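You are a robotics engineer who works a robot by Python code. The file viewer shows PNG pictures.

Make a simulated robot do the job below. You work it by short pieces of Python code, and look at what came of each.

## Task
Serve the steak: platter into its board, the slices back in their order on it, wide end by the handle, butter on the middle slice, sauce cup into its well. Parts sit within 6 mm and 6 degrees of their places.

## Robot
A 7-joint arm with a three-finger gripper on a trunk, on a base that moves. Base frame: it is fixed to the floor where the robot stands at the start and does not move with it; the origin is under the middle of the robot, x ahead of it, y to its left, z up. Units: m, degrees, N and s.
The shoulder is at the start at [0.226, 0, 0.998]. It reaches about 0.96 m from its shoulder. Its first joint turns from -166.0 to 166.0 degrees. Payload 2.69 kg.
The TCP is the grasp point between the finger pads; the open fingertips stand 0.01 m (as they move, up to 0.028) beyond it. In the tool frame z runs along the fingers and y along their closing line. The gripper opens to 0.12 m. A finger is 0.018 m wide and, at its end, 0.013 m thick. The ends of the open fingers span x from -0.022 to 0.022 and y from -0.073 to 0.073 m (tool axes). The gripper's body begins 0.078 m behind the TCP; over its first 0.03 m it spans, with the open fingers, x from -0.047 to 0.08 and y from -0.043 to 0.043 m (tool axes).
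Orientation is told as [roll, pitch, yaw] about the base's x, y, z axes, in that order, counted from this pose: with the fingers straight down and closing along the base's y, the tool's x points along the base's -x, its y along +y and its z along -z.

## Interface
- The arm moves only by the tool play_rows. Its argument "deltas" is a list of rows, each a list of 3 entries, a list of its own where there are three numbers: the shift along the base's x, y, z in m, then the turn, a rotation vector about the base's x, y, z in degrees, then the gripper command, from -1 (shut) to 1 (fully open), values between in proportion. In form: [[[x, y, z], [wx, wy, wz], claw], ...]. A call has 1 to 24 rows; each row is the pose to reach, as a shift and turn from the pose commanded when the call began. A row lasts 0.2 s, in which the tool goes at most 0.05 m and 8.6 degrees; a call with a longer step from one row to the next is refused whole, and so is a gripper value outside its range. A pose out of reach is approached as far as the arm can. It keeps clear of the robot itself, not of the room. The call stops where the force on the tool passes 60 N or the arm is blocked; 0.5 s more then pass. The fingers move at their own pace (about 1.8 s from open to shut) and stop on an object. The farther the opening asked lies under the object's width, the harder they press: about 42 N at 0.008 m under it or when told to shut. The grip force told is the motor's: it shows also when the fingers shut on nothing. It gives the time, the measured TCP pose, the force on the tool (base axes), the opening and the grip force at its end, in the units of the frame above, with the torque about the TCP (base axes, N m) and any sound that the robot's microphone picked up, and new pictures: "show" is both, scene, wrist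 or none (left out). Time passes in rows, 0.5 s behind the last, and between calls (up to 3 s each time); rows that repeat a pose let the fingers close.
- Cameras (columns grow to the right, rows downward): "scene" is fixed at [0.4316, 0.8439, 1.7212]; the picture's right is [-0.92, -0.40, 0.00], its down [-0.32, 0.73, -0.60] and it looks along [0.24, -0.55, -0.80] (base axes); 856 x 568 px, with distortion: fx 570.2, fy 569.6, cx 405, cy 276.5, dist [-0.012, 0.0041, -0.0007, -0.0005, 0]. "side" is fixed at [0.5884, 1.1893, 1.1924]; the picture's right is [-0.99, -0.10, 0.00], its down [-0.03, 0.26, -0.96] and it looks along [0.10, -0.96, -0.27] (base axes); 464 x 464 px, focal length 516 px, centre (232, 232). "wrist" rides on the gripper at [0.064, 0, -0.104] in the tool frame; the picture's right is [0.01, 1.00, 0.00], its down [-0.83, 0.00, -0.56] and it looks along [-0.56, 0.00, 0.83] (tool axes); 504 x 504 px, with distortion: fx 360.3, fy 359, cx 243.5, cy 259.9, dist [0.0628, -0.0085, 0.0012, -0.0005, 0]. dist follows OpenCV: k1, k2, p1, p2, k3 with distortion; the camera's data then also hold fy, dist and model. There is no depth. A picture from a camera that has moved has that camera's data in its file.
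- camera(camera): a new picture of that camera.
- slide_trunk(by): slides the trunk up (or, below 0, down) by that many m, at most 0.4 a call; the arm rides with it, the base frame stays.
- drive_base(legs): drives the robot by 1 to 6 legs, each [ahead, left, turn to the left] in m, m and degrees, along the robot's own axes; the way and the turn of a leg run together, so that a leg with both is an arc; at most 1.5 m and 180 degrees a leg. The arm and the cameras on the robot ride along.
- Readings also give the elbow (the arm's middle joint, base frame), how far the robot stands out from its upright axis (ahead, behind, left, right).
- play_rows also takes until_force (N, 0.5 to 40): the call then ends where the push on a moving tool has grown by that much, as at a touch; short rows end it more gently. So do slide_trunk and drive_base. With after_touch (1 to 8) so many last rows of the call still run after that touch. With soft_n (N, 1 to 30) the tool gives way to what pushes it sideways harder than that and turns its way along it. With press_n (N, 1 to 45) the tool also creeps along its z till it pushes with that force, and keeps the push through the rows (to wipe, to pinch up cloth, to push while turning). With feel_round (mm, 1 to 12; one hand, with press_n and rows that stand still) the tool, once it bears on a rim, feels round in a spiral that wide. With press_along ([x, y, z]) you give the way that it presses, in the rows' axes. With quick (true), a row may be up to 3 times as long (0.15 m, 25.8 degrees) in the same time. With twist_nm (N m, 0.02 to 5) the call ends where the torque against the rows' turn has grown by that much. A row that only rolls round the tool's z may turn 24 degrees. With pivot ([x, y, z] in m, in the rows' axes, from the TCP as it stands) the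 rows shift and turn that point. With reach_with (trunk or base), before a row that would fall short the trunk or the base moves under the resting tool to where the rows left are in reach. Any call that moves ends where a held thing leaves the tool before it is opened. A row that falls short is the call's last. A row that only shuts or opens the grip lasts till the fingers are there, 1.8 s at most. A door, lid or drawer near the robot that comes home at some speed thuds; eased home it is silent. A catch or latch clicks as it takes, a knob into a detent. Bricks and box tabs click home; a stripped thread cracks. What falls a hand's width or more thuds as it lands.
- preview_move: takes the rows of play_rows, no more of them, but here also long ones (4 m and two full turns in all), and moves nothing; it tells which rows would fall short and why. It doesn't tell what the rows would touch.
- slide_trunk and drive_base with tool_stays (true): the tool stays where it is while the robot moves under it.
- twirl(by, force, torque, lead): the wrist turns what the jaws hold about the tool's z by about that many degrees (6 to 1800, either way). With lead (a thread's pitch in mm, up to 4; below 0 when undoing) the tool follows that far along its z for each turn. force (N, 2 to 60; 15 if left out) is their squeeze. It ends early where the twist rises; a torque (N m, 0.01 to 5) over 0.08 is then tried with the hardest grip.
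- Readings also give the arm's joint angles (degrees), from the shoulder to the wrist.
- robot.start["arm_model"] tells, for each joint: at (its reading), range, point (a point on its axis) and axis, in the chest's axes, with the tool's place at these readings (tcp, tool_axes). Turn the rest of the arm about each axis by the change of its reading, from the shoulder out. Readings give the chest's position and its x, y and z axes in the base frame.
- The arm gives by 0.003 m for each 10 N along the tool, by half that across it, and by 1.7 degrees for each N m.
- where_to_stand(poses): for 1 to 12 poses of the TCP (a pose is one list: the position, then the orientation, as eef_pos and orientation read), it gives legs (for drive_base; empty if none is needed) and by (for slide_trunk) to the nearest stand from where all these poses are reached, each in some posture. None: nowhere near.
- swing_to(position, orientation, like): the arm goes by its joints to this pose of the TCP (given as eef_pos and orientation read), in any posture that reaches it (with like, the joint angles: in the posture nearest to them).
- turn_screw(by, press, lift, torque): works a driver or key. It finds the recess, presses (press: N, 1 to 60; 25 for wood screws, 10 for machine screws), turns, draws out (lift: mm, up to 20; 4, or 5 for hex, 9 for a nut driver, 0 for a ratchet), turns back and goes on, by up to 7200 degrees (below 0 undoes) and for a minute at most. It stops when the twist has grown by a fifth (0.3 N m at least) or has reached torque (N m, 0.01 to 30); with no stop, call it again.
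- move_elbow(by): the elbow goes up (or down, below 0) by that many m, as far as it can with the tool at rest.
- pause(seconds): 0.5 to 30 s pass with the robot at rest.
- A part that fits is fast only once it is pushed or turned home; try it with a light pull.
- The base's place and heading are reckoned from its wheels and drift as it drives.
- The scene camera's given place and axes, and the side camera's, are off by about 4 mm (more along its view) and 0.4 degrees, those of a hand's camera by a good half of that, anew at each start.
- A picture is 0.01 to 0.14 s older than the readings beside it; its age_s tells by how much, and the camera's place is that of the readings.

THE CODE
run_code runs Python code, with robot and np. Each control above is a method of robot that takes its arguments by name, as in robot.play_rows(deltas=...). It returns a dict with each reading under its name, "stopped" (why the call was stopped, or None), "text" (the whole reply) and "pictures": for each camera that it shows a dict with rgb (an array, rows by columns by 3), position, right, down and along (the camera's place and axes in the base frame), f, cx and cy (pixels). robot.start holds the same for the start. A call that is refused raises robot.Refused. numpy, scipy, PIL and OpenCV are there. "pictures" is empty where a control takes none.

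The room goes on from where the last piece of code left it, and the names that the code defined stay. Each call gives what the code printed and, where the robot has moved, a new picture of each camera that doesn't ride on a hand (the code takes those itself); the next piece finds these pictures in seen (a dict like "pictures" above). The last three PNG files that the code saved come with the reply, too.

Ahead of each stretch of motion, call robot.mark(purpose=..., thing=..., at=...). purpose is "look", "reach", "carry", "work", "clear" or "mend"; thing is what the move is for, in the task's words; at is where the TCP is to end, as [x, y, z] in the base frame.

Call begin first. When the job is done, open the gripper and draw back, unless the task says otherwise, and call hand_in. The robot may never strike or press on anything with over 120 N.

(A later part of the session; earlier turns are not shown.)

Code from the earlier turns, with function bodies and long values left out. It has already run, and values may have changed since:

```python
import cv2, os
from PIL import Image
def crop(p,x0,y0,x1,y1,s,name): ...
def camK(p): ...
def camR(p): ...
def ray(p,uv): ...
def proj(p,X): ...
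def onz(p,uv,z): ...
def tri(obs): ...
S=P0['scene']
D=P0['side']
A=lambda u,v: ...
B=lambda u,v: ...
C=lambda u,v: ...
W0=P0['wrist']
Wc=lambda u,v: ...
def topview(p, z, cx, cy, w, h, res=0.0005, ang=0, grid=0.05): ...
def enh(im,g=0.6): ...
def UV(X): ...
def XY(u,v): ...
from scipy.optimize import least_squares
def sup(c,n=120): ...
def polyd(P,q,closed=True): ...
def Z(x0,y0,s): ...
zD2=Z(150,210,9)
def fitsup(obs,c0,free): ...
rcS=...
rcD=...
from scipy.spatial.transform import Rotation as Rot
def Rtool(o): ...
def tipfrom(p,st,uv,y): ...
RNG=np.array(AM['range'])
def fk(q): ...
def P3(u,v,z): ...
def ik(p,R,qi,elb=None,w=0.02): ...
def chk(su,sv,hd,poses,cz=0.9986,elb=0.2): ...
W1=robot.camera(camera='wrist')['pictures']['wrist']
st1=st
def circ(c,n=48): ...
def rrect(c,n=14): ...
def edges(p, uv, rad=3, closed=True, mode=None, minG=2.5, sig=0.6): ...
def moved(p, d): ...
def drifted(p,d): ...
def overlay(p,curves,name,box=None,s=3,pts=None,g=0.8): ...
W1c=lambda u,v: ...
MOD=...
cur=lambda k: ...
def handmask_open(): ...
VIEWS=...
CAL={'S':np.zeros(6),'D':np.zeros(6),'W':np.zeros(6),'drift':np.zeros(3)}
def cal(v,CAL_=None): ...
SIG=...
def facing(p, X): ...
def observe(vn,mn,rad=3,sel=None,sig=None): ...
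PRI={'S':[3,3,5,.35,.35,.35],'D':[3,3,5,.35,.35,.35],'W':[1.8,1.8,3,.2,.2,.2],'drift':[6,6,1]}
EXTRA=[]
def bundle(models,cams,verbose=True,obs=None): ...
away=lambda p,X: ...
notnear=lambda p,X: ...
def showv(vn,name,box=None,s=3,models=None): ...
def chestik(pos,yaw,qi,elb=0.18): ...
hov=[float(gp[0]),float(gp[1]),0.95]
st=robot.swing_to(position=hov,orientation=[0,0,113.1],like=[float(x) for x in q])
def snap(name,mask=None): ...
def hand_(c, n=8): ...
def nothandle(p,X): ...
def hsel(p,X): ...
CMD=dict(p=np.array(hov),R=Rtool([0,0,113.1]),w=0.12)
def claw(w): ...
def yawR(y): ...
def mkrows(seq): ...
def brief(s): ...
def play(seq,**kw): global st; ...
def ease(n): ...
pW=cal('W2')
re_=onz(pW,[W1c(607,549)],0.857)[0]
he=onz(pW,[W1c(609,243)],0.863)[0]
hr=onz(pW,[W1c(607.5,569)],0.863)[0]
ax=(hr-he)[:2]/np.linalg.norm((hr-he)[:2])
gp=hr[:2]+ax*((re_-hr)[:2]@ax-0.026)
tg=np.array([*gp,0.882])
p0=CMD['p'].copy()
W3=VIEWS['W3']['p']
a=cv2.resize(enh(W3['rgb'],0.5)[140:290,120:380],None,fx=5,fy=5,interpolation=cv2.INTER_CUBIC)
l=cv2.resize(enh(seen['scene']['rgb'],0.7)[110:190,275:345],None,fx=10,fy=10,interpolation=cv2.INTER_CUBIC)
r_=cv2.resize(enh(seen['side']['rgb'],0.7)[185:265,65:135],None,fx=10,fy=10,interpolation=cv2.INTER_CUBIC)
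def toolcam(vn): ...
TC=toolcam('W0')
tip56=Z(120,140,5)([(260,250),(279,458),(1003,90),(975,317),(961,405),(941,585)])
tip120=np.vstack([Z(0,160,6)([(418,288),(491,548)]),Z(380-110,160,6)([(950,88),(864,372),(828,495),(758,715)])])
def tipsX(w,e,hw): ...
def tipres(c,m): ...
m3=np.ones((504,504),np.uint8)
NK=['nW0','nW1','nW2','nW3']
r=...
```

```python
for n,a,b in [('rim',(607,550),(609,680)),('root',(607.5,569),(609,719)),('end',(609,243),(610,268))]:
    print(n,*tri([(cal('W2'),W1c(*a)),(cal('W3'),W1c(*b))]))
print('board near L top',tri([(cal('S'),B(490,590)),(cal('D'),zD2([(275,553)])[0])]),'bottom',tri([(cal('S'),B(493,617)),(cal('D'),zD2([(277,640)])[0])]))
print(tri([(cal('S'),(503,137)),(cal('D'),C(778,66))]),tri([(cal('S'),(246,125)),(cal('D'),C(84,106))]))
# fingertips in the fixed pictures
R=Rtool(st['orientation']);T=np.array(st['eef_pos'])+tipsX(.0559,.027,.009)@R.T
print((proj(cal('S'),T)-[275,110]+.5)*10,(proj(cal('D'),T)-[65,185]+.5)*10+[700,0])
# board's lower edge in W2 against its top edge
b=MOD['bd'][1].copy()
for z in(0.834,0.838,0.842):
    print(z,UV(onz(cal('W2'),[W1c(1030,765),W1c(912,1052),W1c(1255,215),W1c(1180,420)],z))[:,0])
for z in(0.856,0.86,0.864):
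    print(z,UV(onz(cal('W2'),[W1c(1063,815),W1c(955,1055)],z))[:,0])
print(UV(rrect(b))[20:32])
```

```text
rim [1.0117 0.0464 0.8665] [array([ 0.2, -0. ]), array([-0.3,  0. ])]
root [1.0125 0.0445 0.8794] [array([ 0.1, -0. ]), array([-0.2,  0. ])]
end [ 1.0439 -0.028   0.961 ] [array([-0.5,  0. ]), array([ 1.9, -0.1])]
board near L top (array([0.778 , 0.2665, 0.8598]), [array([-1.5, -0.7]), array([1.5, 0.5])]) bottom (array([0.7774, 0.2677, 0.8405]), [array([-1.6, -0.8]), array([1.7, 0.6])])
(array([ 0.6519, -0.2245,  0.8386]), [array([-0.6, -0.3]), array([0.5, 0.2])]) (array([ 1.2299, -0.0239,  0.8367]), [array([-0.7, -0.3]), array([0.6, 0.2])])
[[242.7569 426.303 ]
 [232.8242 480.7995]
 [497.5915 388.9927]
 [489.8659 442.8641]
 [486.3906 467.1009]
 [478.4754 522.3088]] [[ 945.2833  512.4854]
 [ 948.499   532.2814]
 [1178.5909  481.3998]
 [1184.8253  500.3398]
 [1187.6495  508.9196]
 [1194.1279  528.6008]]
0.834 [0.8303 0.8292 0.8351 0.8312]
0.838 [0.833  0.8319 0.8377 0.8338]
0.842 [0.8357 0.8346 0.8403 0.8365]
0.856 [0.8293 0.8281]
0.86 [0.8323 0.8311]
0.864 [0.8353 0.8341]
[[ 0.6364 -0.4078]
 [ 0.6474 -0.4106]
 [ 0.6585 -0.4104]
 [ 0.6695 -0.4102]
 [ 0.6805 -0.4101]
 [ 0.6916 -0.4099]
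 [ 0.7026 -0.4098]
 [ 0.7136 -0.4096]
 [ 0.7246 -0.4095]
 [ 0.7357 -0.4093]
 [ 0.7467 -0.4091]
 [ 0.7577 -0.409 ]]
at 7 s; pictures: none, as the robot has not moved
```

```python
p0=CMD['p'].copy();pg=p0+[-0.0004,0.001,-0.008]
play([(p0+(pg-p0)*0.6,113.2,0.046),(pg,113.2,0.036),(pg,113.2,0.0),(pg,113.2,0.0)])
stg=st;snap('W4')
robot.mark(purpose='carry',thing='platter',at=[0.686,0.208,0.89])
play([(pg+[0,0,0.03*s],113.2,0.0) for s in ease(5)])
snap('W5')
Image.fromarray(np.hstack([cv2.resize(enh(VIEWS[k]['p']['rgb']),None,fx=1.5,fy=1.5) for k in('W4','W5')])).save('a.png')
```

```text
{'stopped': None, 'clock': 9.2, 'eef_pos': [1.0187, 0.0274, 0.874], 'orientation': [0.0, 0.1, 113.0], 'force': [1.2, 1.9, -0.1], 'ft_torque': [0.14, -0.14, -0.22], 'grip_width': 0.0272, 'grasp_force': 42.4, 'joint angles': [63.2, 109.9, -102.8, 66.0, -66.7, 87.0, 86.1], 'elbow': [0.6675, -0.0624, 1.1164]}
['mean force: [1.22, 0.95, 0.08]', "joints allow a turn about the tool's z of: [90.0, -260.0]"]
{'stopped': None, 'clock': 10.7, 'eef_pos': [1.0203, 0.0273, 0.9043], 'orientation': [0.0, 0.3, 112.7], 'force': [0.1, 0.9, -4.6], 'ft_torque': [-0.18, -0.07, -0.23], 'grip_width': 0.0269, 'grasp_force': 41.9, 'joint angles': [62.3, 111.9, -101.8, 63.6, -65.7, 89.8, 85.2], 'elbow': [0.6679, -0.0507, 1.126]}
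["joints allow a turn about the tool's z of: [90.0, -260.0]"]
at 11 s; pictures: scene, side, a.png
```

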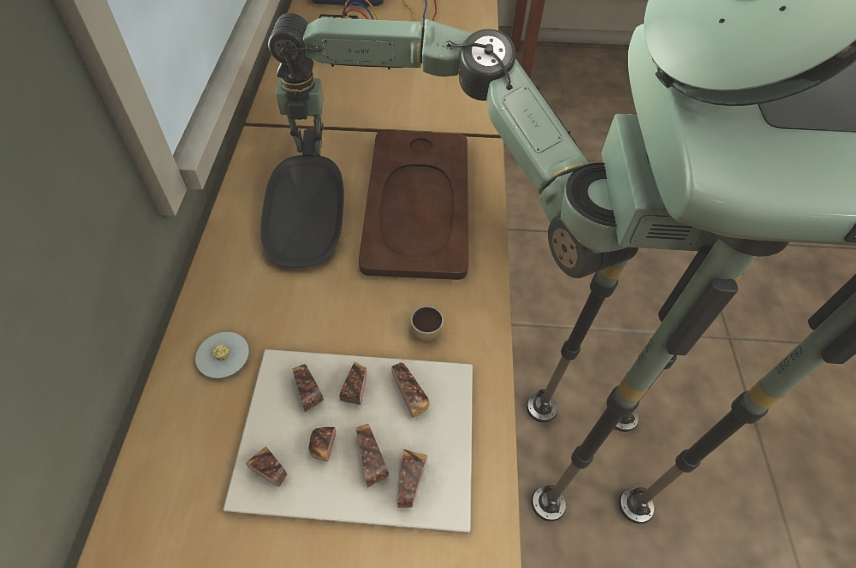

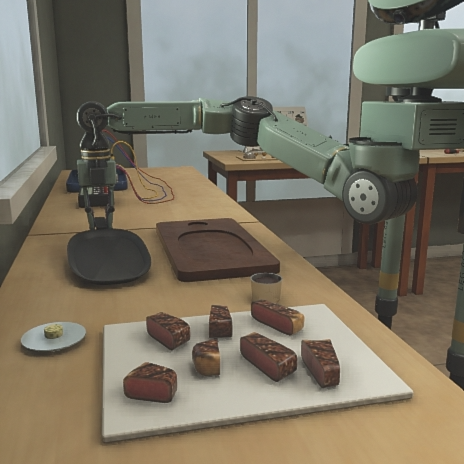

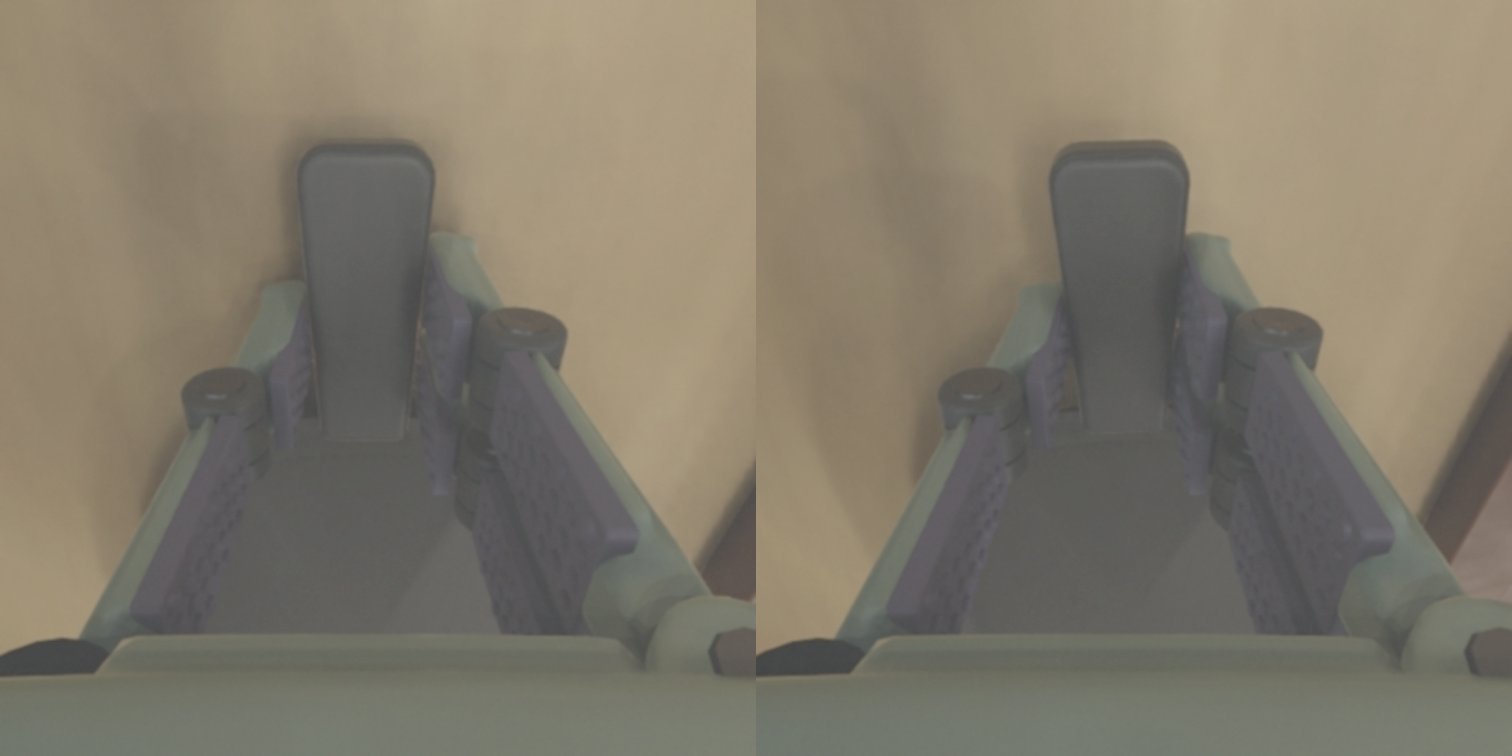

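```python
robot.mark(purpose='mend',thing='platter',at=[1.016,0.033,0.935])
p0=CMD['p'].copy();ax=np.array([np.cos(np.radians(113.2)),np.sin(np.radians(113.2)),0])
tg=p0+ax*0.006+[0,0,0.03]
play([(p0+(tg-p0)*s,113.2-2.2*min(1,(i+1)/2),0.0) for i,s in enumerate([0.03,0.12,0.35,0.62,0.87,1.0])])
snap('W6')
Image.fromarray(np.hstack([cv2.resize(enh(VIEWS[k]['p']['rgb']),None,fx=1.5,fy=1.5) for k in('W5','W6')])).save('a.png')
```

```text
{'stopped': None, 'clock': 12.3, 'eef_pos': [1.0164, 0.0323, 0.9319], 'orientation': [0.1, 0.5, 111.3], 'force': [-1.3, -0.2, -6.1], 'ft_torque': [-0.36, -0.09, 0.21], 'grip_width': 0.0269, 'grasp_force': 41.8, 'joint angles': [62.1, 114.2, -100.7, 62.9, -64.3, 92.1, 86.7], 'elbow': [0.6641, -0.0493, 1.1413]}
["joints allow a turn about the tool's z of: [90.0, -260.0]"]
at 12 s; pictures: scene, side, a.png
```

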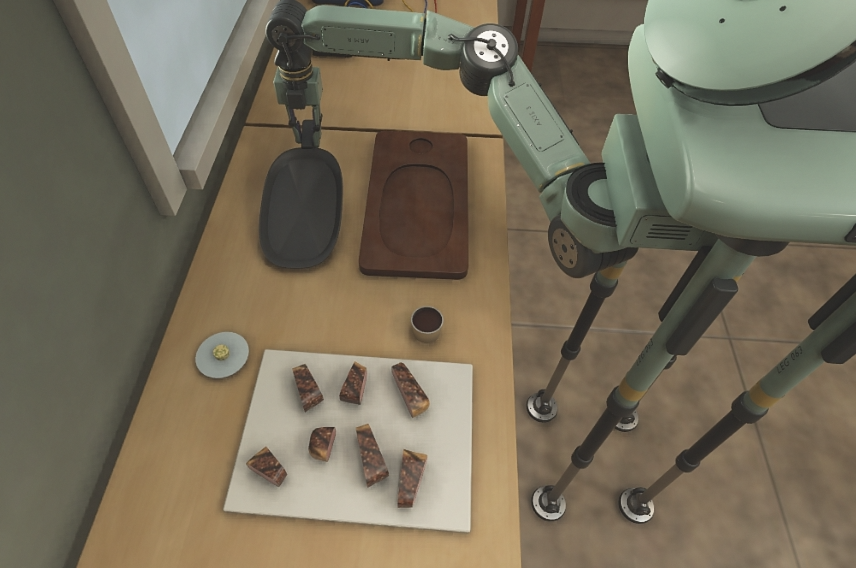

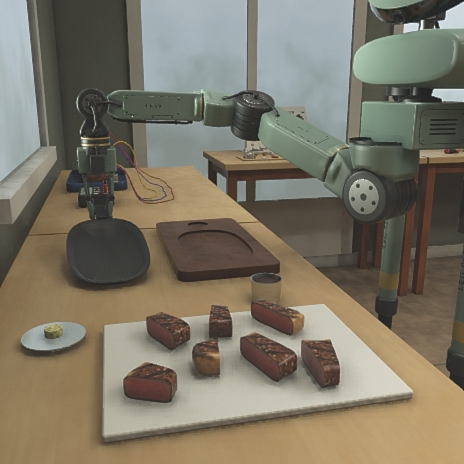

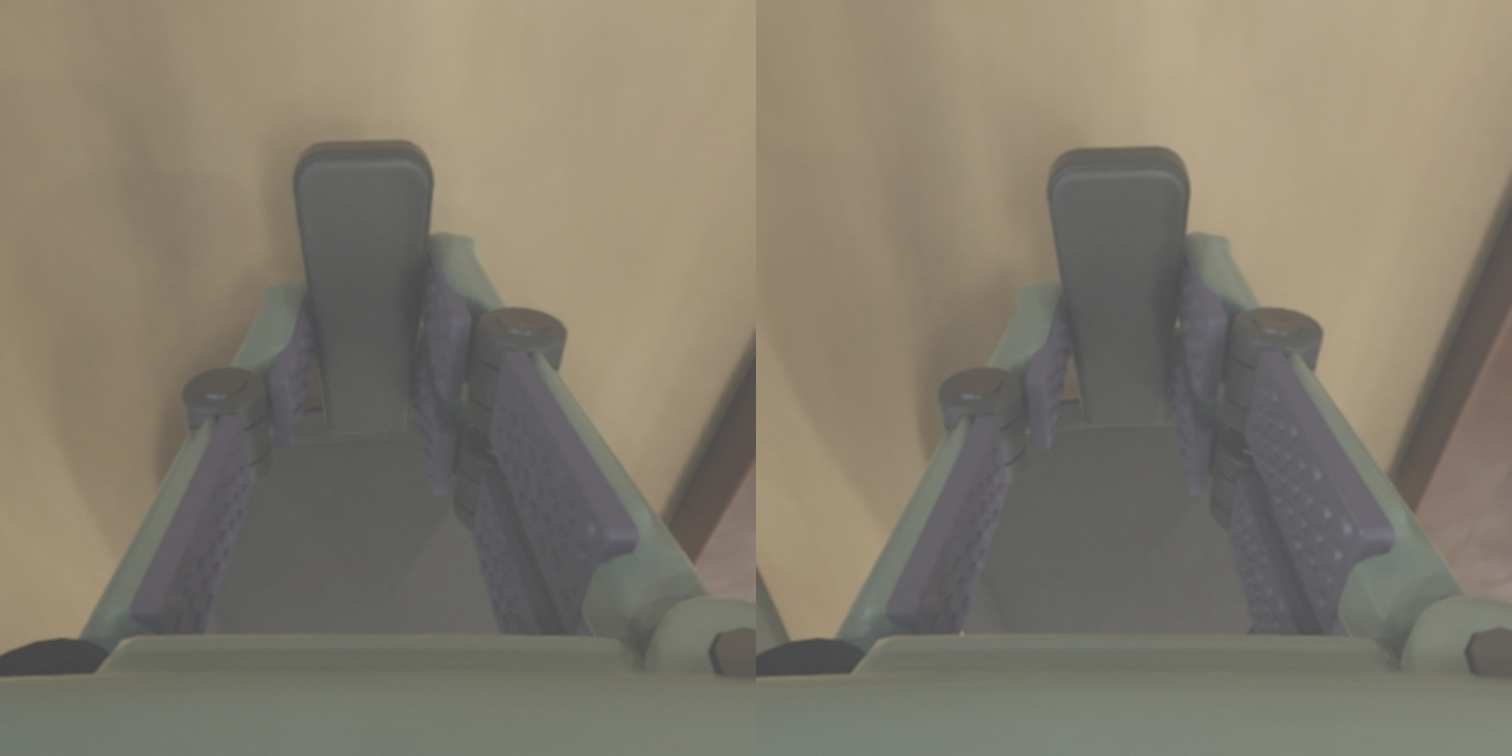

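```python
ZT=0.838
rm=MOD['rim'][1];hd=MOD['hdl'][1]
RIM_L=sup([0,0,0.0175,0,rm[4],rm[5],rm[6]]);HDL_L=hand_([-0.2125,0,0.0245,0,0.0745,0.0146,0.0116])
def Rp(c): return Rot.from_euler('ZYX',c[3:6],degrees=True).as_matrix()
def plat(c): return np.vstack([RIM_L,HDL_L])@Rp(c).T+c[:3]
def fitplat(c0,views,rads=(6,4,2,2),prior=None):
    c=np.array(c0,float);nR=len(RIM_L)
    for rad in rads:
        ob=[]
        for p,mask,parts in views:
            X=plat(c);Rr=Rp(c)
            pl=dict(p);pl['position']=Rr.T@(p['position']-c[:3])
            for part,L,o in(('rim',RIM_L,0),('hdl',HDL_L,nR)):
                if part not in parts: continue
                uv=proj(p,X[o:o+len(L)]);e,n,ok=edges(p,uv,rad,mode=SIG['rim'],minG=4)
                fc=facing(pl,L);above=pl['position'][2]>0.02
                ok&=(fc<(0.9 if part=='rim' else 0.05)) if above else fc>0
                ok&=~((L[:,0]<-0.13)&(np.abs(L[:,1])<0.024)) if part=='rim' else L[:,0]<-0.196
                if mask is not None: ok&=~mask[np.clip(uv[:,1].astype(int),0,mask.shape[0]-1),np.clip(uv[:,0].astype(int),0,mask.shape[1]-1)]
                ob.append((p,np.where(ok)[0]+o,e[ok],n[ok]))
        def f(x):
            X=plat(x);r=[((proj(p,X[i])-e)*n).sum(1) for p,i,e,n in ob if len(i)]
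            r.append((x-c0)/[.02,.02,.02,5,5,5])
            if prior: r.append(prior(x))
            return np.concatenate(r)
        r=least_squares(f,c,x_scale=[.001]*3+[1]*3,loss='cauchy',f_scale=0.4);c=r.x
    print('platter',c,UV(c),'med',np.median(np.abs(r.fun)),[len(o[1]) for o in ob])
    return c,ob
def calp(p,cam): return cal(dict(p=p,cam=cam))
Sn,Dn=calp(seen['scene'],'S'),calp(seen['side'],'D');Wn=cal('W6')
c6,ob=fitplat([0.953,0.183,ZT+0.025,113.2,11,0],[(Sn,None,['rim']),(Dn,None,['rim']),(Wn,None,['hdl'])])
def inhand(c,s):
    R=Rtool(s['orientation']);Rl=R.T@Rp(c);t=R.T@(c[:3]-np.array(s['eef_pos']));return Rl,t
Rl,tl=inhand(c6,st);print(Rl,tl);print('grip point in tool',Rl@[-0.170,0,0.019]+tl,'E1',Rp(c6)@[0.128,0,0]+c6[:3])
def showplat(c,views,name):
    ims=[]
    for p,s in views:
        X=plat(c);uv=proj(p,X);H,Wd=p['rgb'].shape[:2]
        x0,y0=np.clip(uv.min(0)-25,0,None).astype(int);x1,y1=np.minimum(uv.max(0)+25,[Wd,H]).astype(int)
        im=overlay(p,[X[:len(RIM_L)],X[len(RIM_L):]],None,(x0,y0,x1,y1),800/(y1-y0));ims.append(im[:798])
    Image.fromarray(np.hstack(ims)).save(name)
showplat(c6,[(Sn,4),(Dn,4)],'a.png');showplat(c6,[(Wn,2)],'b.png')
```

```text
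platter [  0.952    0.1815   0.8608 113.2126  11.3358  -0.4122] [ 0.9585 -0.1434] med 0.0976733783592357 [108, 91, 3]
[[-0.9816  0.0347 -0.1876]
 [ 0.0324  0.9994  0.0155]
 [ 0.1881  0.0091 -0.9821]] [-0.163   0.0056  0.0697]
grip point in tool [0.0003 0.0004 0.019 ] E1 [0.9026 0.2969 0.8357]
at 12 s; pictures: a.png, b.png
```

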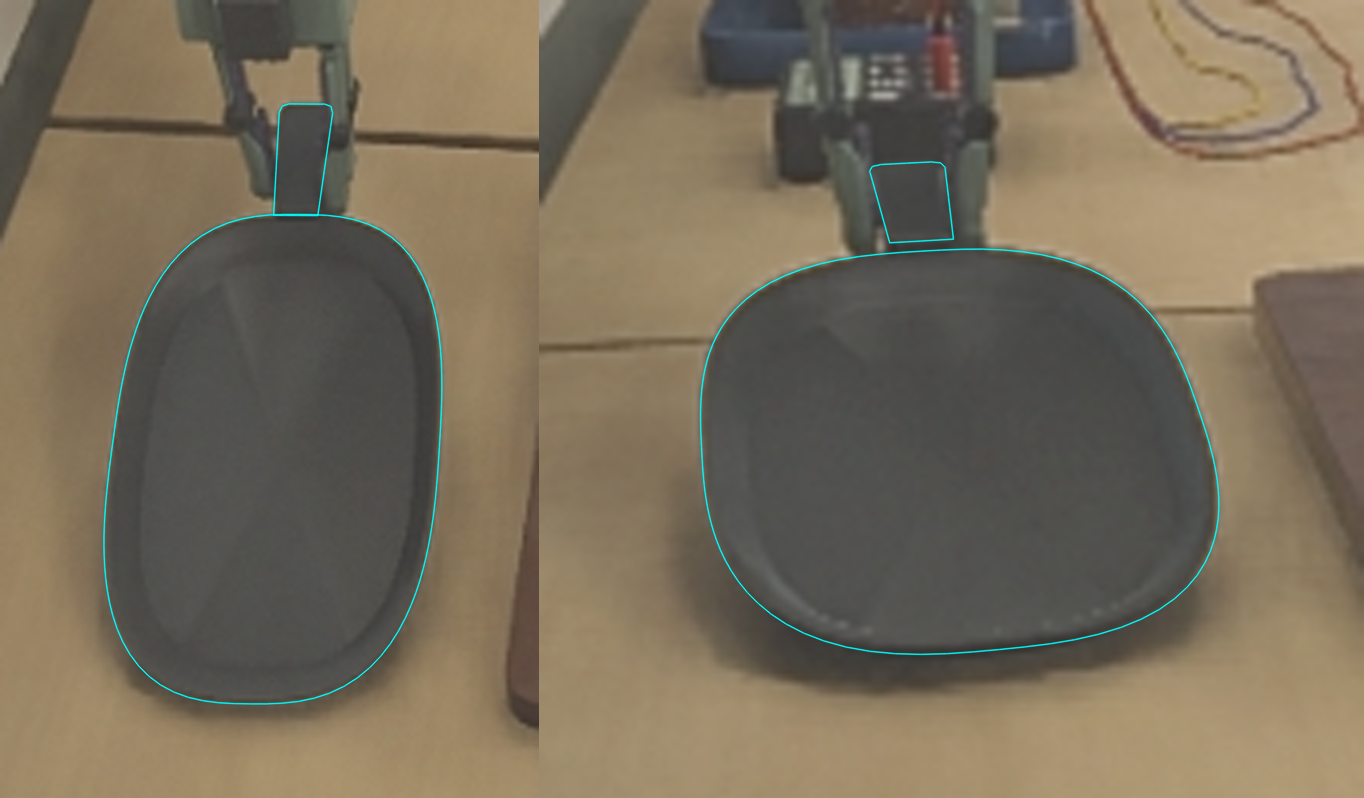

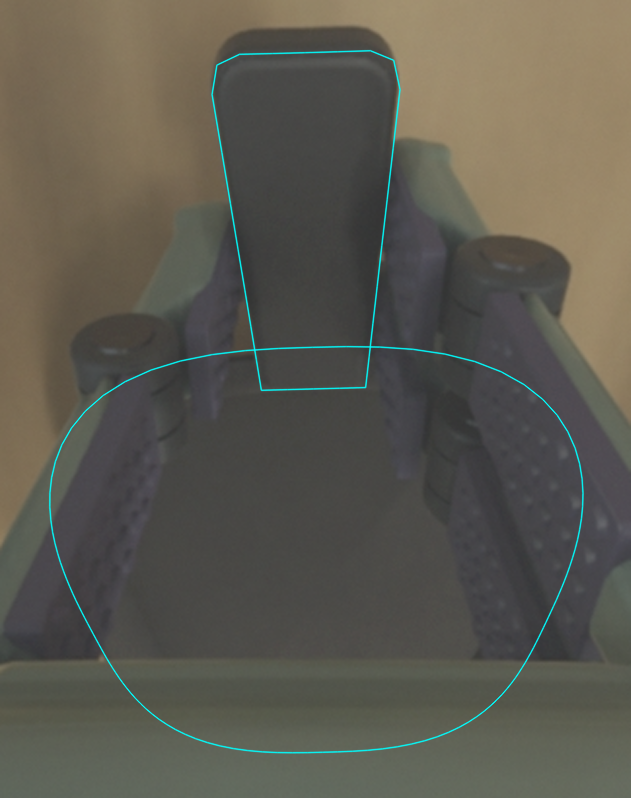

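```python
rcW=np.array([Wc(*q) for q in [(30,700),(50,745),(100,772),(170,781),(260,769),(340,742),(390,715),(405,683),(395,648),(365,615),(315,597),(240,600),(150,620),(70,655)]])
rec2,e=fitsup([(cal('S'),rcS),(cal('D'),rcD),(cal('W0'),rcW)],[0.743,0.078,0.86,110.2,0.133,0.076,2.7],[0,1,2,3,4,5,6]);print(rec2,e,UV(rec2))
rec3,e=fitsup([(cal('S'),rcS),(cal('D'),rcD),(cal('W0'),rcW)],[0.743,0.078,0.8597,110.15,0.133,0.076,2.7],[0,1,4,5,6]);print(rec3,e,UV(rec3))
MOD['rec'][1]=rec3
b=MOD['bd'][1];a=np.radians(b[3]);d=rec3[:2]-b[:2];print('recess in board axes',d@[np.cos(a),np.sin(a)],d@[-np.sin(a),np.cos(a)])
def toolfrom(Rpl,tpl):
    R=Rpl@Rl.T;return tpl-R@tl,R
E1=np.array([0.124,0,0.0]);E2=np.array([0.1441,0,0.0165])
def platat(th,yaw,anchor,loc):
    R=Rot.from_euler('ZY',[yaw,th],degrees=True).as_matrix();return R,np.array(anchor)-R@loc
Rb=np.array(st['chest axes']).T;cb_=np.array(st['chest position'])
def margin(p,R,qi,dz=0):
    pc=Rb.T@(p-cb_-[0,0,dz]);Rc=Rb.T@R
    def f(q):
        a,B_,pts=fk(q);m=np.minimum(q-RNG[:,0],RNG[:,1]-q)
        return np.concatenate([(a-pc)*1000,Rot.from_matrix(B_@Rc.T).as_rotvec()*300,np.exp(-m/6)*0.5,(q-qi)*2e-4])
    r=least_squares(f,qi,max_nfev=60);q=r.x;return q,np.minimum(q-RNG[:,0],RNG[:,1]-q).min(),fk(q)[2]
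R6=Rp(c6);e1=R6@E1+c6[:3];ax6=R6[:,0]*[1,1,0];ax6/=np.linalg.norm(ax6);e2=e1+ax6*np.linalg.norm(E2-E1);print(e1,e2,UV(e2))
qn=np.array(st['joint angles'])
print('raise: min joint margin by tilt (rows) and extra yaw (cols)')
for th in(40,50,60,70,82):
    row=[];q=qn.copy()
    for dy in(0,10,20,30,45,60,80):
        p,R=toolfrom(*platat(th,113.2+dy,e2,E2));q,m,pts=margin(p,R,q);row.append((round(m),round(float(UV(p)[0]),2)))
    print(th,row)
axr=np.array([np.cos(np.radians(290.15)),np.sin(np.radians(290.15)),0]);f2=np.array([*rec3[:2],0.86])+axr*0.147
print('lower')
for th in(40,50,60,70,82):
    row=[];q=np.array([100,120,-70,90,-60,100,-40.])
    for dy in(0,10,20,30,45,60,80):
        p,R=toolfrom(*platat(th,290.15-dy,f2,E2));q,m,pts=margin(p,R,q);row.append(round(m))
    print(th,row,np.round(q))
```

```text
[  0.7411   0.0825   0.8598 110.7187   0.1323   0.076    2.5336] 0.5124780864533018 [ 0.7267 -0.1671]
[  0.741    0.0825   0.8597 110.15     0.1322   0.076    2.5302] 0.546644754303412 [ 0.7267 -0.1671]
recess in board axes 0.038628084882241384 3.336219128489998e-05
[0.9041 0.2933 0.8364] [0.8939 0.3172 0.8364] [0.9485 0.0039]
raise: min joint margin by tilt (rows) and extra yaw (cols)
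40 [(5, 0.96), (7, 1.0), (10, 1.04), (13, 1.08), (16, 1.12), (19, 1.15), (22, 1.18)]
50 [(0, 0.96), (3, 0.99), (6, 1.03), (10, 1.05), (14, 1.09), (18, 1.12), (23, 1.14)]
60 [(-5, 0.96), (-1, 0.98), (2, 1.01), (6, 1.03), (12, 1.05), (17, 1.07), (24, 1.09)]
70 [(-9, 0.96), (-6, 0.97), (-2, 0.98), (2, 1.0), (8, 1.02), (15, 1.03), (25, 1.04)]
82 [(-13, 0.95), (-11, 0.95), (-8, 0.96), (-4, 0.96), (3, 0.97), (12, 0.97), (22, 0.97)]
lower
40 [17, 19, 20, 21, 22, 22, 22] [ 77. 102. -59.  83. -81.  93.   3.]
50 [14, 18, 20, 23, 25, 25, 26] [ 85.  98. -52.  92. -80.  88.   4.]
60 [10, 15, 20, 24, 27, 29, 30] [ 94.  94. -46. 100. -77.  83.   4.]
70 [3, 11, 18, 24, 29, 31, 32] [106.  92. -45. 107. -70.  73.   1.]
82 [-7, 3, 13, 22, 31, 33, 32] [124.  92. -50. 114. -54.  56. -12.]
at 12 s; pictures: none, as the robot has not moved
```

```python
from scipy.interpolate import PchipInterpolator as PI
l=cv2.resize(enh(S['rgb'],0.8)[130:230,140:240],None,fx=7,fy=7,interpolation=cv2.INTER_CUBIC)
r_=cv2.resize(enh(D['rgb'],0.8)[135:235,0:100],None,fx=7,fy=7,interpolation=cv2.INTER_CUBIC)
Image.fromarray(np.hstack([l,r_])).save('a.png')
PROF=np.array([[0.124,0],[0.1441,0.0165]])
THW=np.degrees(np.arctan2(E2[2]-E1[2],E2[0]-E1[0]));print('wall',THW)
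def raise_pose(th,dy):
    # rolls on E1, then on E2; turns about the point of contact
    if th<=THW: return platat(th,113.2+dy,e1,E1)
    a=np.radians(113.2+dyr(THW));return platat(th,113.2+dy,e1+np.linalg.norm(E2-E1)*np.array([np.cos(a),np.sin(a),0]),E2)
dyr=PI([11.34,25,40,50,60,70,80],[0,1,10,22,38,55,76])
path=[raise_pose(th,float(dyr(th))) for th in(11.34,20,30,40,50,60,70,80)]
eA=path[-1][0]@E2+path[-1][1]
for s,z in[(0.05,0.03),(0.3,0.05),(0.6,0.05),(0.9,0.04),(1,0.02)]:
    a=eA+(f2-eA)*s;a[2]=min(eA[2],f2[2])+z+0.02*s;path.append(platat(80,189.2+(245-189.2)*s,a,E2))
dyl=PI([0,45,52,60,70,80],[0,0,1,8,24,45])
E3=E1+(E2-E1)*0.3
for th in(80,70,60,50,40,30,20,10,0):
    if th>=THW: path.append(platat(th,290.15-float(dyl(th)),f2,E2))
    else: path.append(platat(th,290.15,f2-axr*np.linalg.norm(E2-E3),E3))
q=qn.copy();seq=[]
for R_,t_ in path:
    p,R=toolfrom(R_,t_);q,m,pts=margin(p,R,q);X=np.vstack([RIM_L,HDL_L])@R_.T+t_;k=UV(X)[:,0].argmax()
    seq.append((p,R,0.0));print(UV(p),round(p[2],3),np.round(q),round(m),'elbow',round(pts[3][2]+cb_[2],2),'max u',UV(X)[k],round(X[k,2],3))
print(robot.preview_move(deltas=mkrows(seq))['text'])
```

```text
wall 39.382419409873165
[ 0.9702 -0.3054] 0.932 [ 63. 107. -90.  63. -75.  99.  89.] 16 elbow 1.11 max u [ 1.0419 -0.1748] 0.886
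[ 0.971  -0.2877] 0.974 [ 62. 111. -87.  68. -81. 102.  94.] 13 elbow 1.13 max u [ 1.0423 -0.1698] 0.911
[ 0.9783 -0.259 ] 1.018 [ 59. 114. -85.  71. -88. 105.  97.] 10 elbow 1.15 max u [ 1.0464 -0.1556] 0.94
[ 0.9999 -0.2194] 1.057 [ 53. 117. -83.  74. -96. 108.  95.] 7 elbow 1.16 max u [ 1.059  -0.1367] 0.975
[ 1.0268 -0.1654] 1.093 [  48.  117.  -79.   78. -106.  108.   89.] 7 elbow 1.17 max u [ 1.0754 -0.0996] 1.017
[ 1.0384 -0.1008] 1.122 [  47.  115.  -73.   88. -116.  106.   84.] 9 elbow 1.16 max u [ 1.0771 -0.0433] 1.052
[ 1.0204 -0.042 ] 1.142 [  50.  111.  -65.  104. -124.  102.   79.] 13 elbow 1.14 max u [1.0514 0.0137] 1.077
[ 0.978  -0.0022] 1.153 [  58.  101.  -56.  122. -129.   92.   70.] 23 elbow 1.09 max u [0.9995 0.0067] 1.188
[ 0.9674 -0.0164] 1.184 [  59.  101.  -50.  120. -125.   91.   63.] 23 elbow 1.09 max u [ 0.9885 -0.0065] 1.219
[ 0.9135 -0.0874] 1.209 [  72.   91.  -37.  121. -107.   82.   41.] 26 elbow 1.03 max u [ 0.9345 -0.0987] 1.244
[ 0.8461 -0.173 ] 1.215 [ 82.  82. -27. 113. -82.  82.  11.] 33 elbow 0.98 max u [ 0.8806 -0.2358] 1.136
[ 0.7761 -0.2598] 1.211 [ 95.  84. -33.  95. -52.  87. -20.] 28 elbow 0.99 max u [ 0.8282 -0.3168] 1.112
[ 0.7523 -0.2892] 1.193 [103.  89. -43.  90. -38.  87. -35.] 28 elbow 1.02 max u [ 0.8098 -0.3425] 1.088
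[ 0.7522 -0.2891] 1.176 [106.  89. -48.  91. -35.  84. -39.] 31 elbow 1.02 max u [ 0.8099 -0.3423] 1.071
[ 0.7631 -0.2323] 1.166 [101. 101. -58.  86. -23.  95. -54.] 20 elbow 1.09 max u [ 0.8289 -0.2805] 1.056
[ 0.7457 -0.1748] 1.145 [ 99. 107. -61.  91. -20. 101. -61.] 14 elbow 1.12 max u [ 0.8207 -0.233 ] 1.021
[ 0.7273 -0.1263] 1.117 [ 98. 108. -58. 101. -25. 101. -61.] 14 elbow 1.13 max u [ 0.8104 -0.2273] 0.964
[ 0.7248 -0.0846] 1.08 [ 94. 106. -54. 112. -34.  98. -52.] 17 elbow 1.12 max u [ 0.8093 -0.2164] 0.942
[ 0.7243 -0.0496] 1.04 [ 89. 106. -54. 120. -42.  97. -43.] 18 elbow 1.12 max u [ 0.8091 -0.2034] 0.927
[ 0.7239 -0.0221] 0.995 [ 83. 106. -56. 128. -51.  97. -33.] 18 elbow 1.12 max u [ 0.8089 -0.1931] 0.91
[ 0.7236 -0.0029] 0.945 [ 75. 107. -62. 134. -59.  98. -24.] 13 elbow 1.12 max u [ 0.8088 -0.1859] 0.892
[0.7235 0.0074] 0.893 [ 67. 108. -72. 139. -68.  99. -15.] 8 elbow 1.12 max u [ 0.8088 -0.182 ] 0.873
every row is in reach
at 12 s; pictures: scene, side, a.png
```

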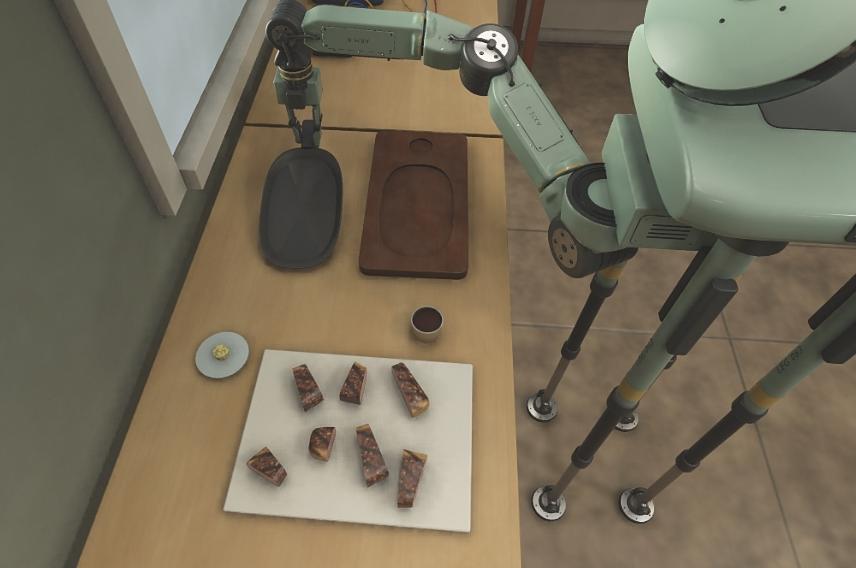

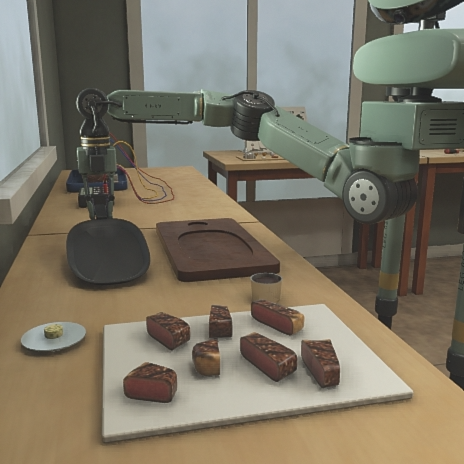

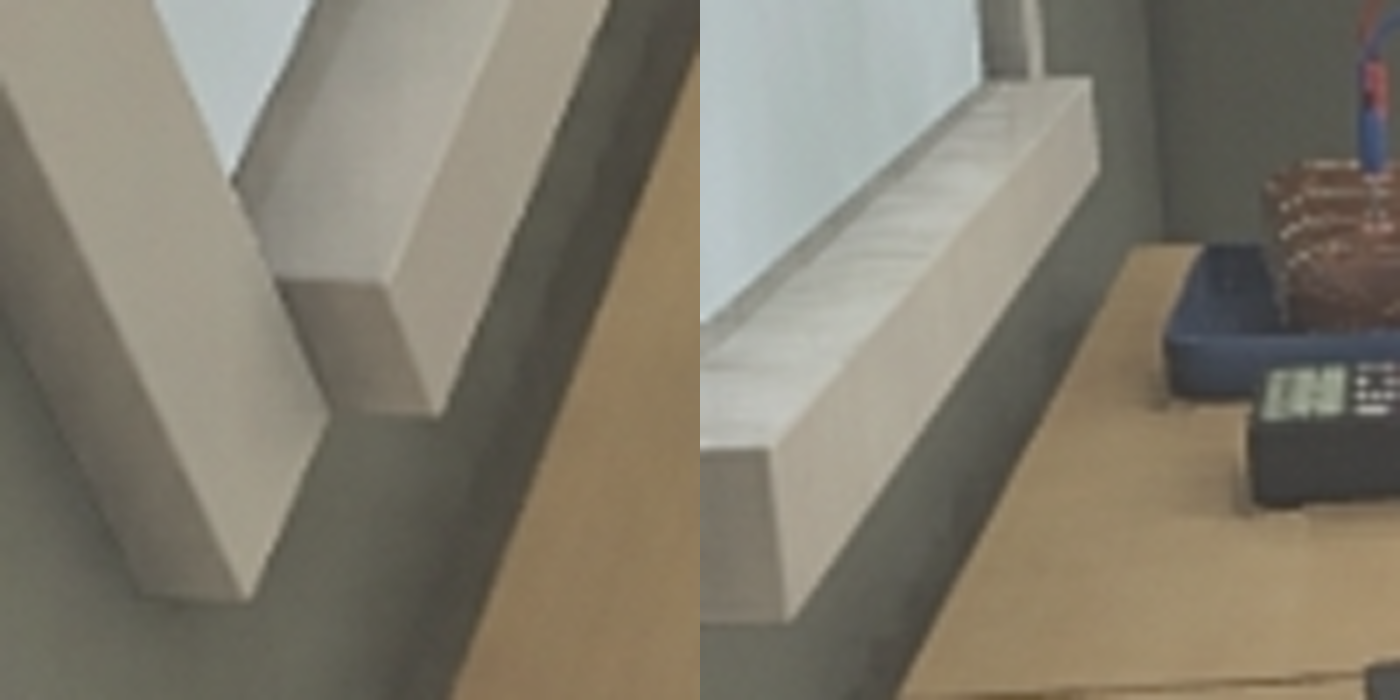

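```python
print([UV(tri([(cal('S'),a),(cal('D'),c)])[0]) for a,c in[((195,170),(10,198.5)),((202.5,189),(12.3,223.3))]])
def resample(fun,n,wrot=0.3,prof=None,N=400):
    # fun(s)->(p,R); rows evenly eased along the combined length
    ss=np.linspace(0,1,N);ps=[fun(s) for s in ss]
    d=[0]+[np.hypot(np.linalg.norm(ps[i+1][0]-ps[i][0]),wrot*Rot.from_matrix(ps[i+1][1]@ps[i][1].T).magnitude()) for i in range(N-1)]
    L=np.cumsum(d);t=np.arange(1,n+1)/n
    if prof is None:
        tt=np.linspace(0,1,1001);v=np.minimum(1,np.minimum(tt,1-tt)/0.22+0.08);c=np.cumsum(v);c=(c-c[0])/(c[-1]-c[0]);e=np.interp(t,tt,c)
    else: e=prof(t)
    return [fun(s) for s in np.interp(e*L[-1],L,ss)]
def steps(seq):
    P=[(CMD['p'],CMD['R'])]+[(s[0],yawR(s[1]) if np.isscalar(s[1]) else s[1]) for s in seq]
    return np.round([np.linalg.norm(P[i+1][0]-P[i][0]) for i in range(len(seq))],3),np.round([np.degrees(Rot.from_matrix(P[i+1][1]@P[i][1].T).magnitude()) for i in range(len(seq))],1)
p_,R_=toolfrom(*raise_pose(11.34,0));offp=CMD['p']-p_;print(offp,Rot.from_matrix(CMD['R']@R_.T).as_rotvec(degrees=True))
def fr(s):
    th=11.34+(81-11.34)*s;p,R=toolfrom(*raise_pose(th,float(dyr(th))))
    lift=0.03*max(0,(th-76)/5)**2
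    return p+offp+[0,0,lift],R
seq=[(p,R,0.0) for p,R in resample(fr,24)];print(*steps(seq))
robot.mark(purpose='carry',thing='platter',at=[float(x) for x in toolfrom(*path[-1])[0]])
play(seq);snap('W7')
Image.fromarray(np.hstack([cv2.resize(enh(VIEWS[k]['p']['rgb']),None,fx=1.5,fy=1.5) for k in('W6','W7')])).save('a.png')
```

```text
[array([ 1.1291, -0.1005]), array([ 1.1295, -0.1005])]
[-0.0006  0.0002  0.0021] [ 0.6646 -0.2835 -0.2077]
[0.005 0.01  0.015 0.02  0.025 0.026 0.026 0.025 0.026 0.025 0.024 0.023 0.022 0.022 0.021 0.021 0.02  0.019 0.018 0.015 0.014 0.013 0.009 0.005] [1.5 1.9 2.8 3.8 4.8 5.2 5.3 5.4 5.3 5.5 5.6 5.7 5.8 5.9 6.  6.1 6.2 6.3 6.4 6.  4.6 3.1 1.9 0.9]
{'stopped': None, 'clock': 17.3, 'eef_pos': [0.9169, 0.321, 1.1831], 'orientation': [-5.8, 69.7, -175.3], 'force': [-0.5, 0.7, -9.6], 'ft_torque': [-0.01, 0.01, -0.02], 'grip_width': 0.0269, 'grasp_force': 41.3, 'joint angles': [61.5, 107.6, -54.2, 119.7, -122.4, 86.4, 69.8], 'elbow': [0.6687, -0.0534, 1.1267]}
["joints allow a turn about the tool's z of: [130.0, -70.0]"]
at 17 s; pictures: scene, side, a.png
```

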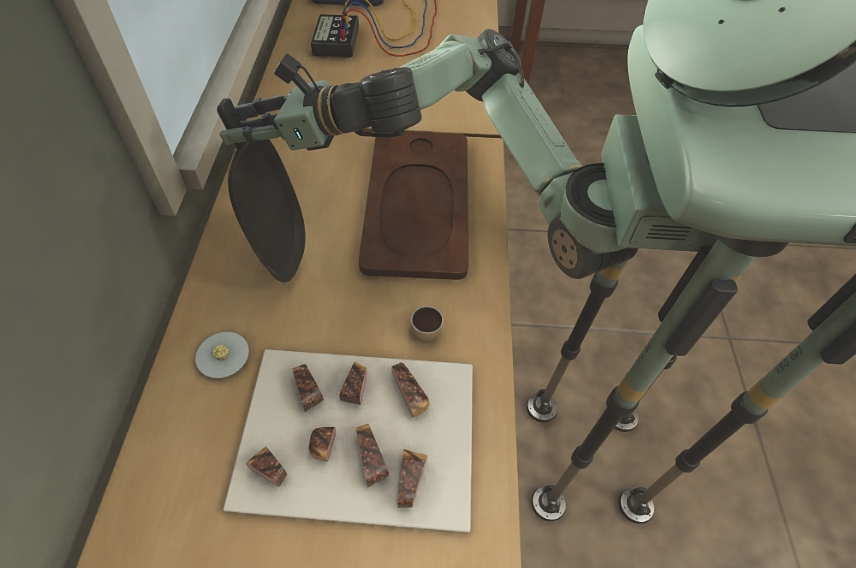

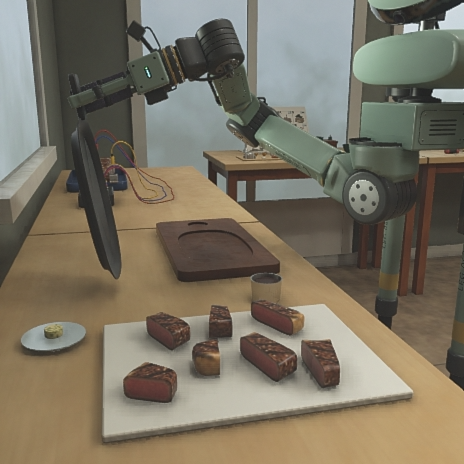

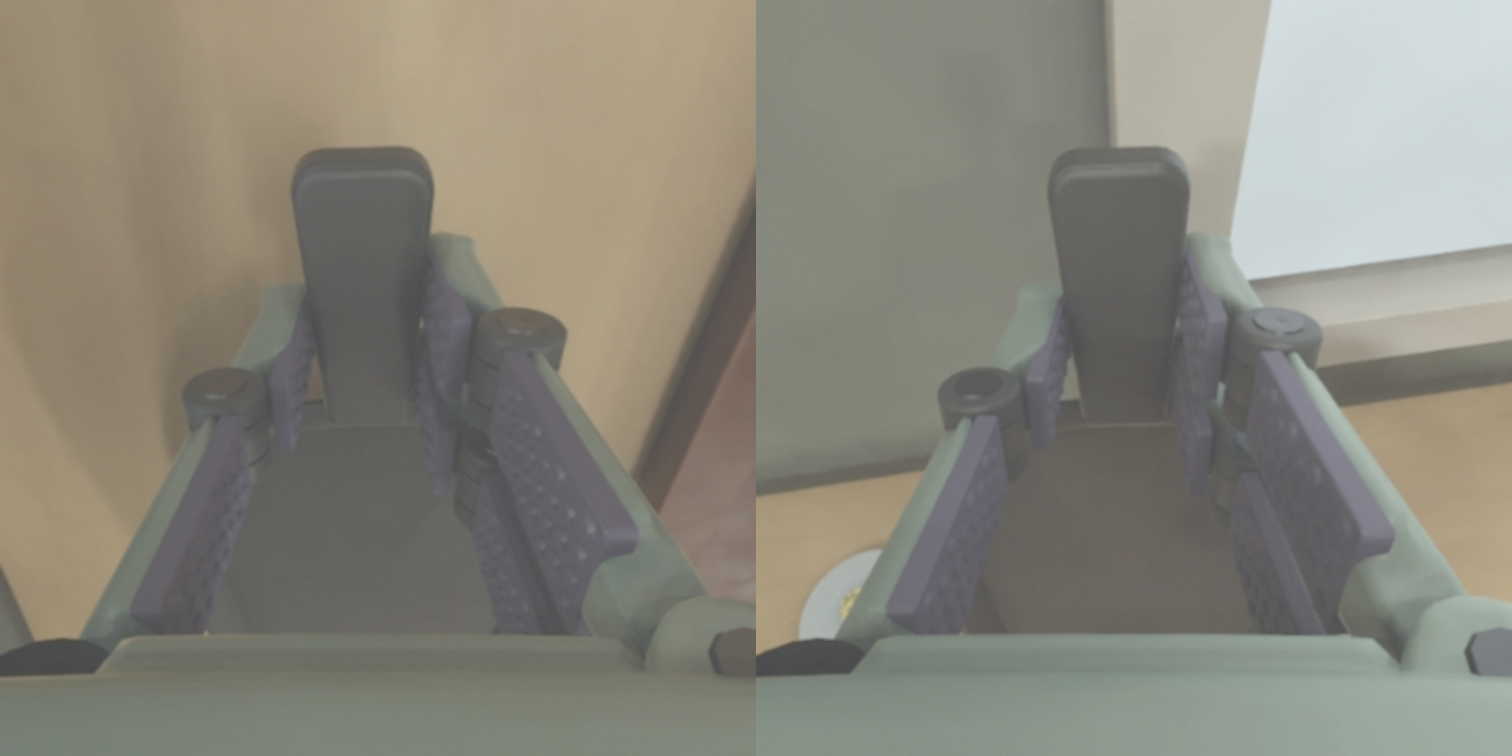

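```python
pm,Rm=np.array(st['eef_pos']),Rtool(st['orientation']);print('cmd-meas',CMD['p']-pm,Rot.from_matrix(CMD['R']@Rm.T).as_rotvec(degrees=True))
Rc=CMD['R']@Rl;tc=CMD['R']@tl+CMD['p'];eA=Rc@E2+tc;y0,th0,_=Rot.from_matrix(Rc).as_euler('ZYX',degrees=True);y0%=360;print(eA,y0,th0,_)
eB=f2+[0,0,0.014]
def fc(s):
    h=np.interp(s,[0,0.12,0.25,0.85,1],[0,0.02,0.03,0.026,0])
    a=eA+(eB-eA)*s+[0,0,h]
    return toolfrom(*platat(th0+(80-th0)*s,y0+(245.15-y0)*s,a,E2))
seq=[(p,R,0.0) for p,R in resample(fc,18)];print(*steps(seq))
play(seq);snap('W8')
S8=robot.camera(camera='scene')['pictures']['scene'];D8=robot.camera(camera='side')['pictures']['side']
def predplat(s):
    R=Rtool(s['orientation']);return np.r_[R@tl+np.array(s['eef_pos']),Rot.from_matrix(R@Rl).as_euler('ZYX',degrees=True)]
c8p=predplat(st);print(c8p,Rp(c8p)@E2+c8p[:3],f2)
showplat(c8p,[(calp(S8,'S'),4),(calp(D8,'D'),4)],'a.png')
```

```text
cmd-meas [0.0006 0.0007 0.0022] [-0.2459 -0.4065  0.1981]
[0.8895 0.3153 0.8685] 191.51768421052634 81.00000000000003 2.5444437451708134e-14
[0.005 0.012 0.019 0.024 0.025 0.025 0.025 0.025 0.025 0.025 0.025 0.025 0.025 0.025 0.025 0.019 0.012 0.005] [0.7 1.6 2.5 3.4 3.7 3.7 3.8 3.8 3.7 3.7 3.7 3.7 3.7 3.7 3.3 2.5 1.6 0.7]
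{'stopped': None, 'clock': 21.3, 'eef_pos': [0.8065, -0.0245, 1.1902], 'orientation': [-4.4, 69.5, -120.1], 'force': [-0.1, -0.4, -8.8], 'ft_torque': [-0.05, -0.01, -0.01], 'grip_width': 0.0269, 'grasp_force': 41.4, 'joint angles': [87.2, 77.6, -22.2, 89.7, -56.5, 100.7, -22.8], 'elbow': [0.5444, -0.1747, 0.9574]}
["joints allow a turn about the tool's z of: [230.0, -150.0]"]
[   0.8109   -0.0174    1.013  -113.9481   80.3996    0.8579] [ 0.7944 -0.0541  0.8737] [ 0.7917 -0.0555  0.86  ]
at 21 s; pictures: scene, side, a.png
```

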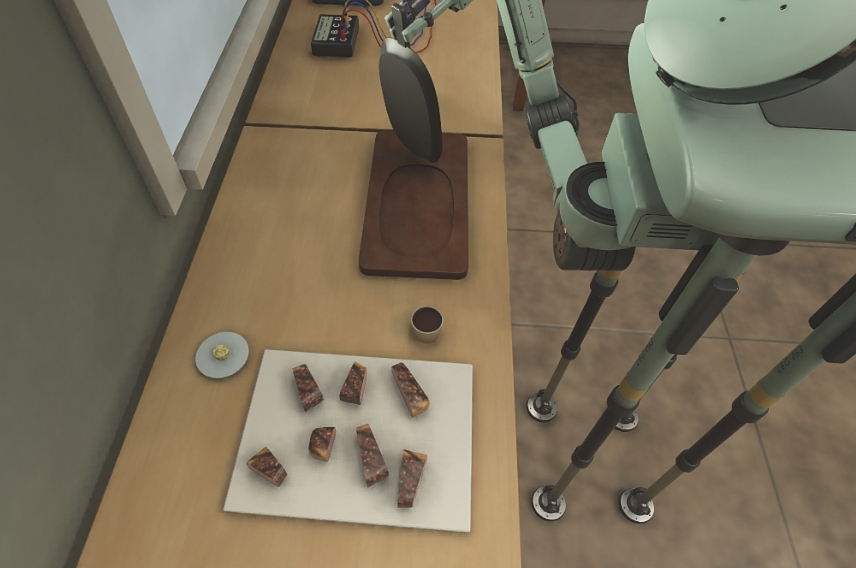

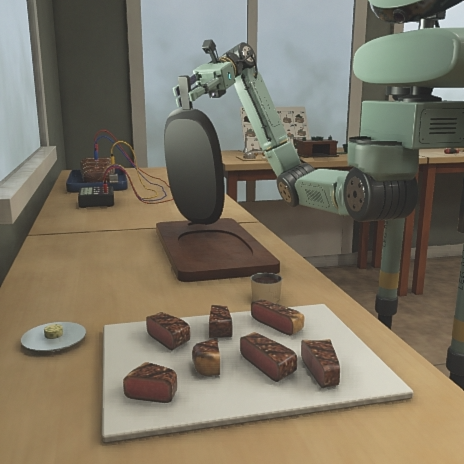

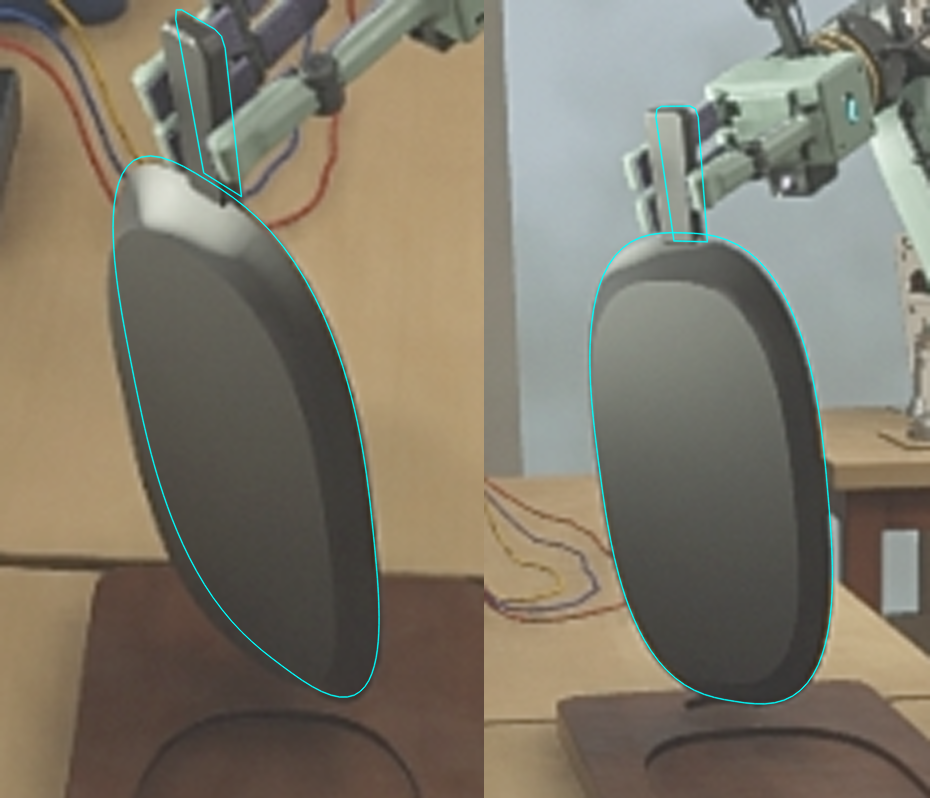

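```python
pS,pD=calp(S8,'S'),calp(D8,'D')
crop(enh(S8['rgb'],0.7),365,25,460,175,8,'a.png');crop(enh(D8['rgb'],0.7),150,95,240,240,8,'b.png')
def loc2w(L,c): return L@Rp(c).T+c[:3]
x=np.r_[c8p,0.1435,0.082,0.0165,0.124,0.0665];x0=x.copy()
def curves(x): return loc2w(sup([0,0,x[8],0,x[6],x[7],2.75]),x[:6]),loc2w(sup([0,0,0,0,x[9],x[10],2.7]),x[:6])
for rad in(3,2,2):
    ob=[];Xr,Xb=curves(x)
    for p in(pS,pD):
        ur,ub=proj(p,Xr),proj(p,Xb)
        inb=np.array([cv2.pointPolygonTest(ub.astype(np.float32),(float(a),float(b)),True) for a,b in ur])
        e,n,ok=edges(p,ur,rad,minG=10);ok&=(inb<-2.5)&~((RIM_L[:,0]<-0.13)&(np.abs(RIM_L[:,1])<0.03));ob.append((p,0,np.where(ok)[0],e[ok],n[ok]))
        inr=np.array([cv2.pointPolygonTest(ur.astype(np.float32),(float(a),float(b)),True) for a,b in ub])
        e,n,ok=edges(p,ub,rad,minG=5);ok&=(inr>3.5)|(inr<-1);ob.append((p,1,np.where(ok)[0],e[ok],n[ok]))
    def f(x):
        Cs=curves(x)
        return np.concatenate([((proj(p,Cs[k][i])-e)*n).sum(1) for p,k,i,e,n in ob]+[(x-x0)/[.01,.01,.01,5,3,5,.004,.002,.004,.01,.01]])
    r=least_squares(f,x,x_scale=[.001]*3+[1]*3+[.001]*5,loss='cauchy',f_scale=0.3);x=r.x
print(x,np.median(np.abs(r.fun)),[len(o[2]) for o in ob]);x8=x.copy()
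print('E2 now',loc2w(np.array([x[6],0,x[8]]),x[:6]),'pred',Rp(c8p)@E2+c8p[:3])
Image.fromarray(np.hstack([overlay(pS,curves(x),None,(365,25,460,170),7),overlay(pD,curves(x),None,(150,95,240,240),7)])).save('c.png')
```

```text
[   0.81     -0.0188    1.0106 -116.5663   80.4653   -3.0739    0.1431    0.0797    0.0176    0.1232    0.0678] 0.09734966132049819 [57, 98, 62, 66]
E2 now [ 0.7925 -0.0559  0.8723] pred [ 0.7944 -0.0541  0.8737]
at 21 s; pictures: a.png, b.png, c.png
```

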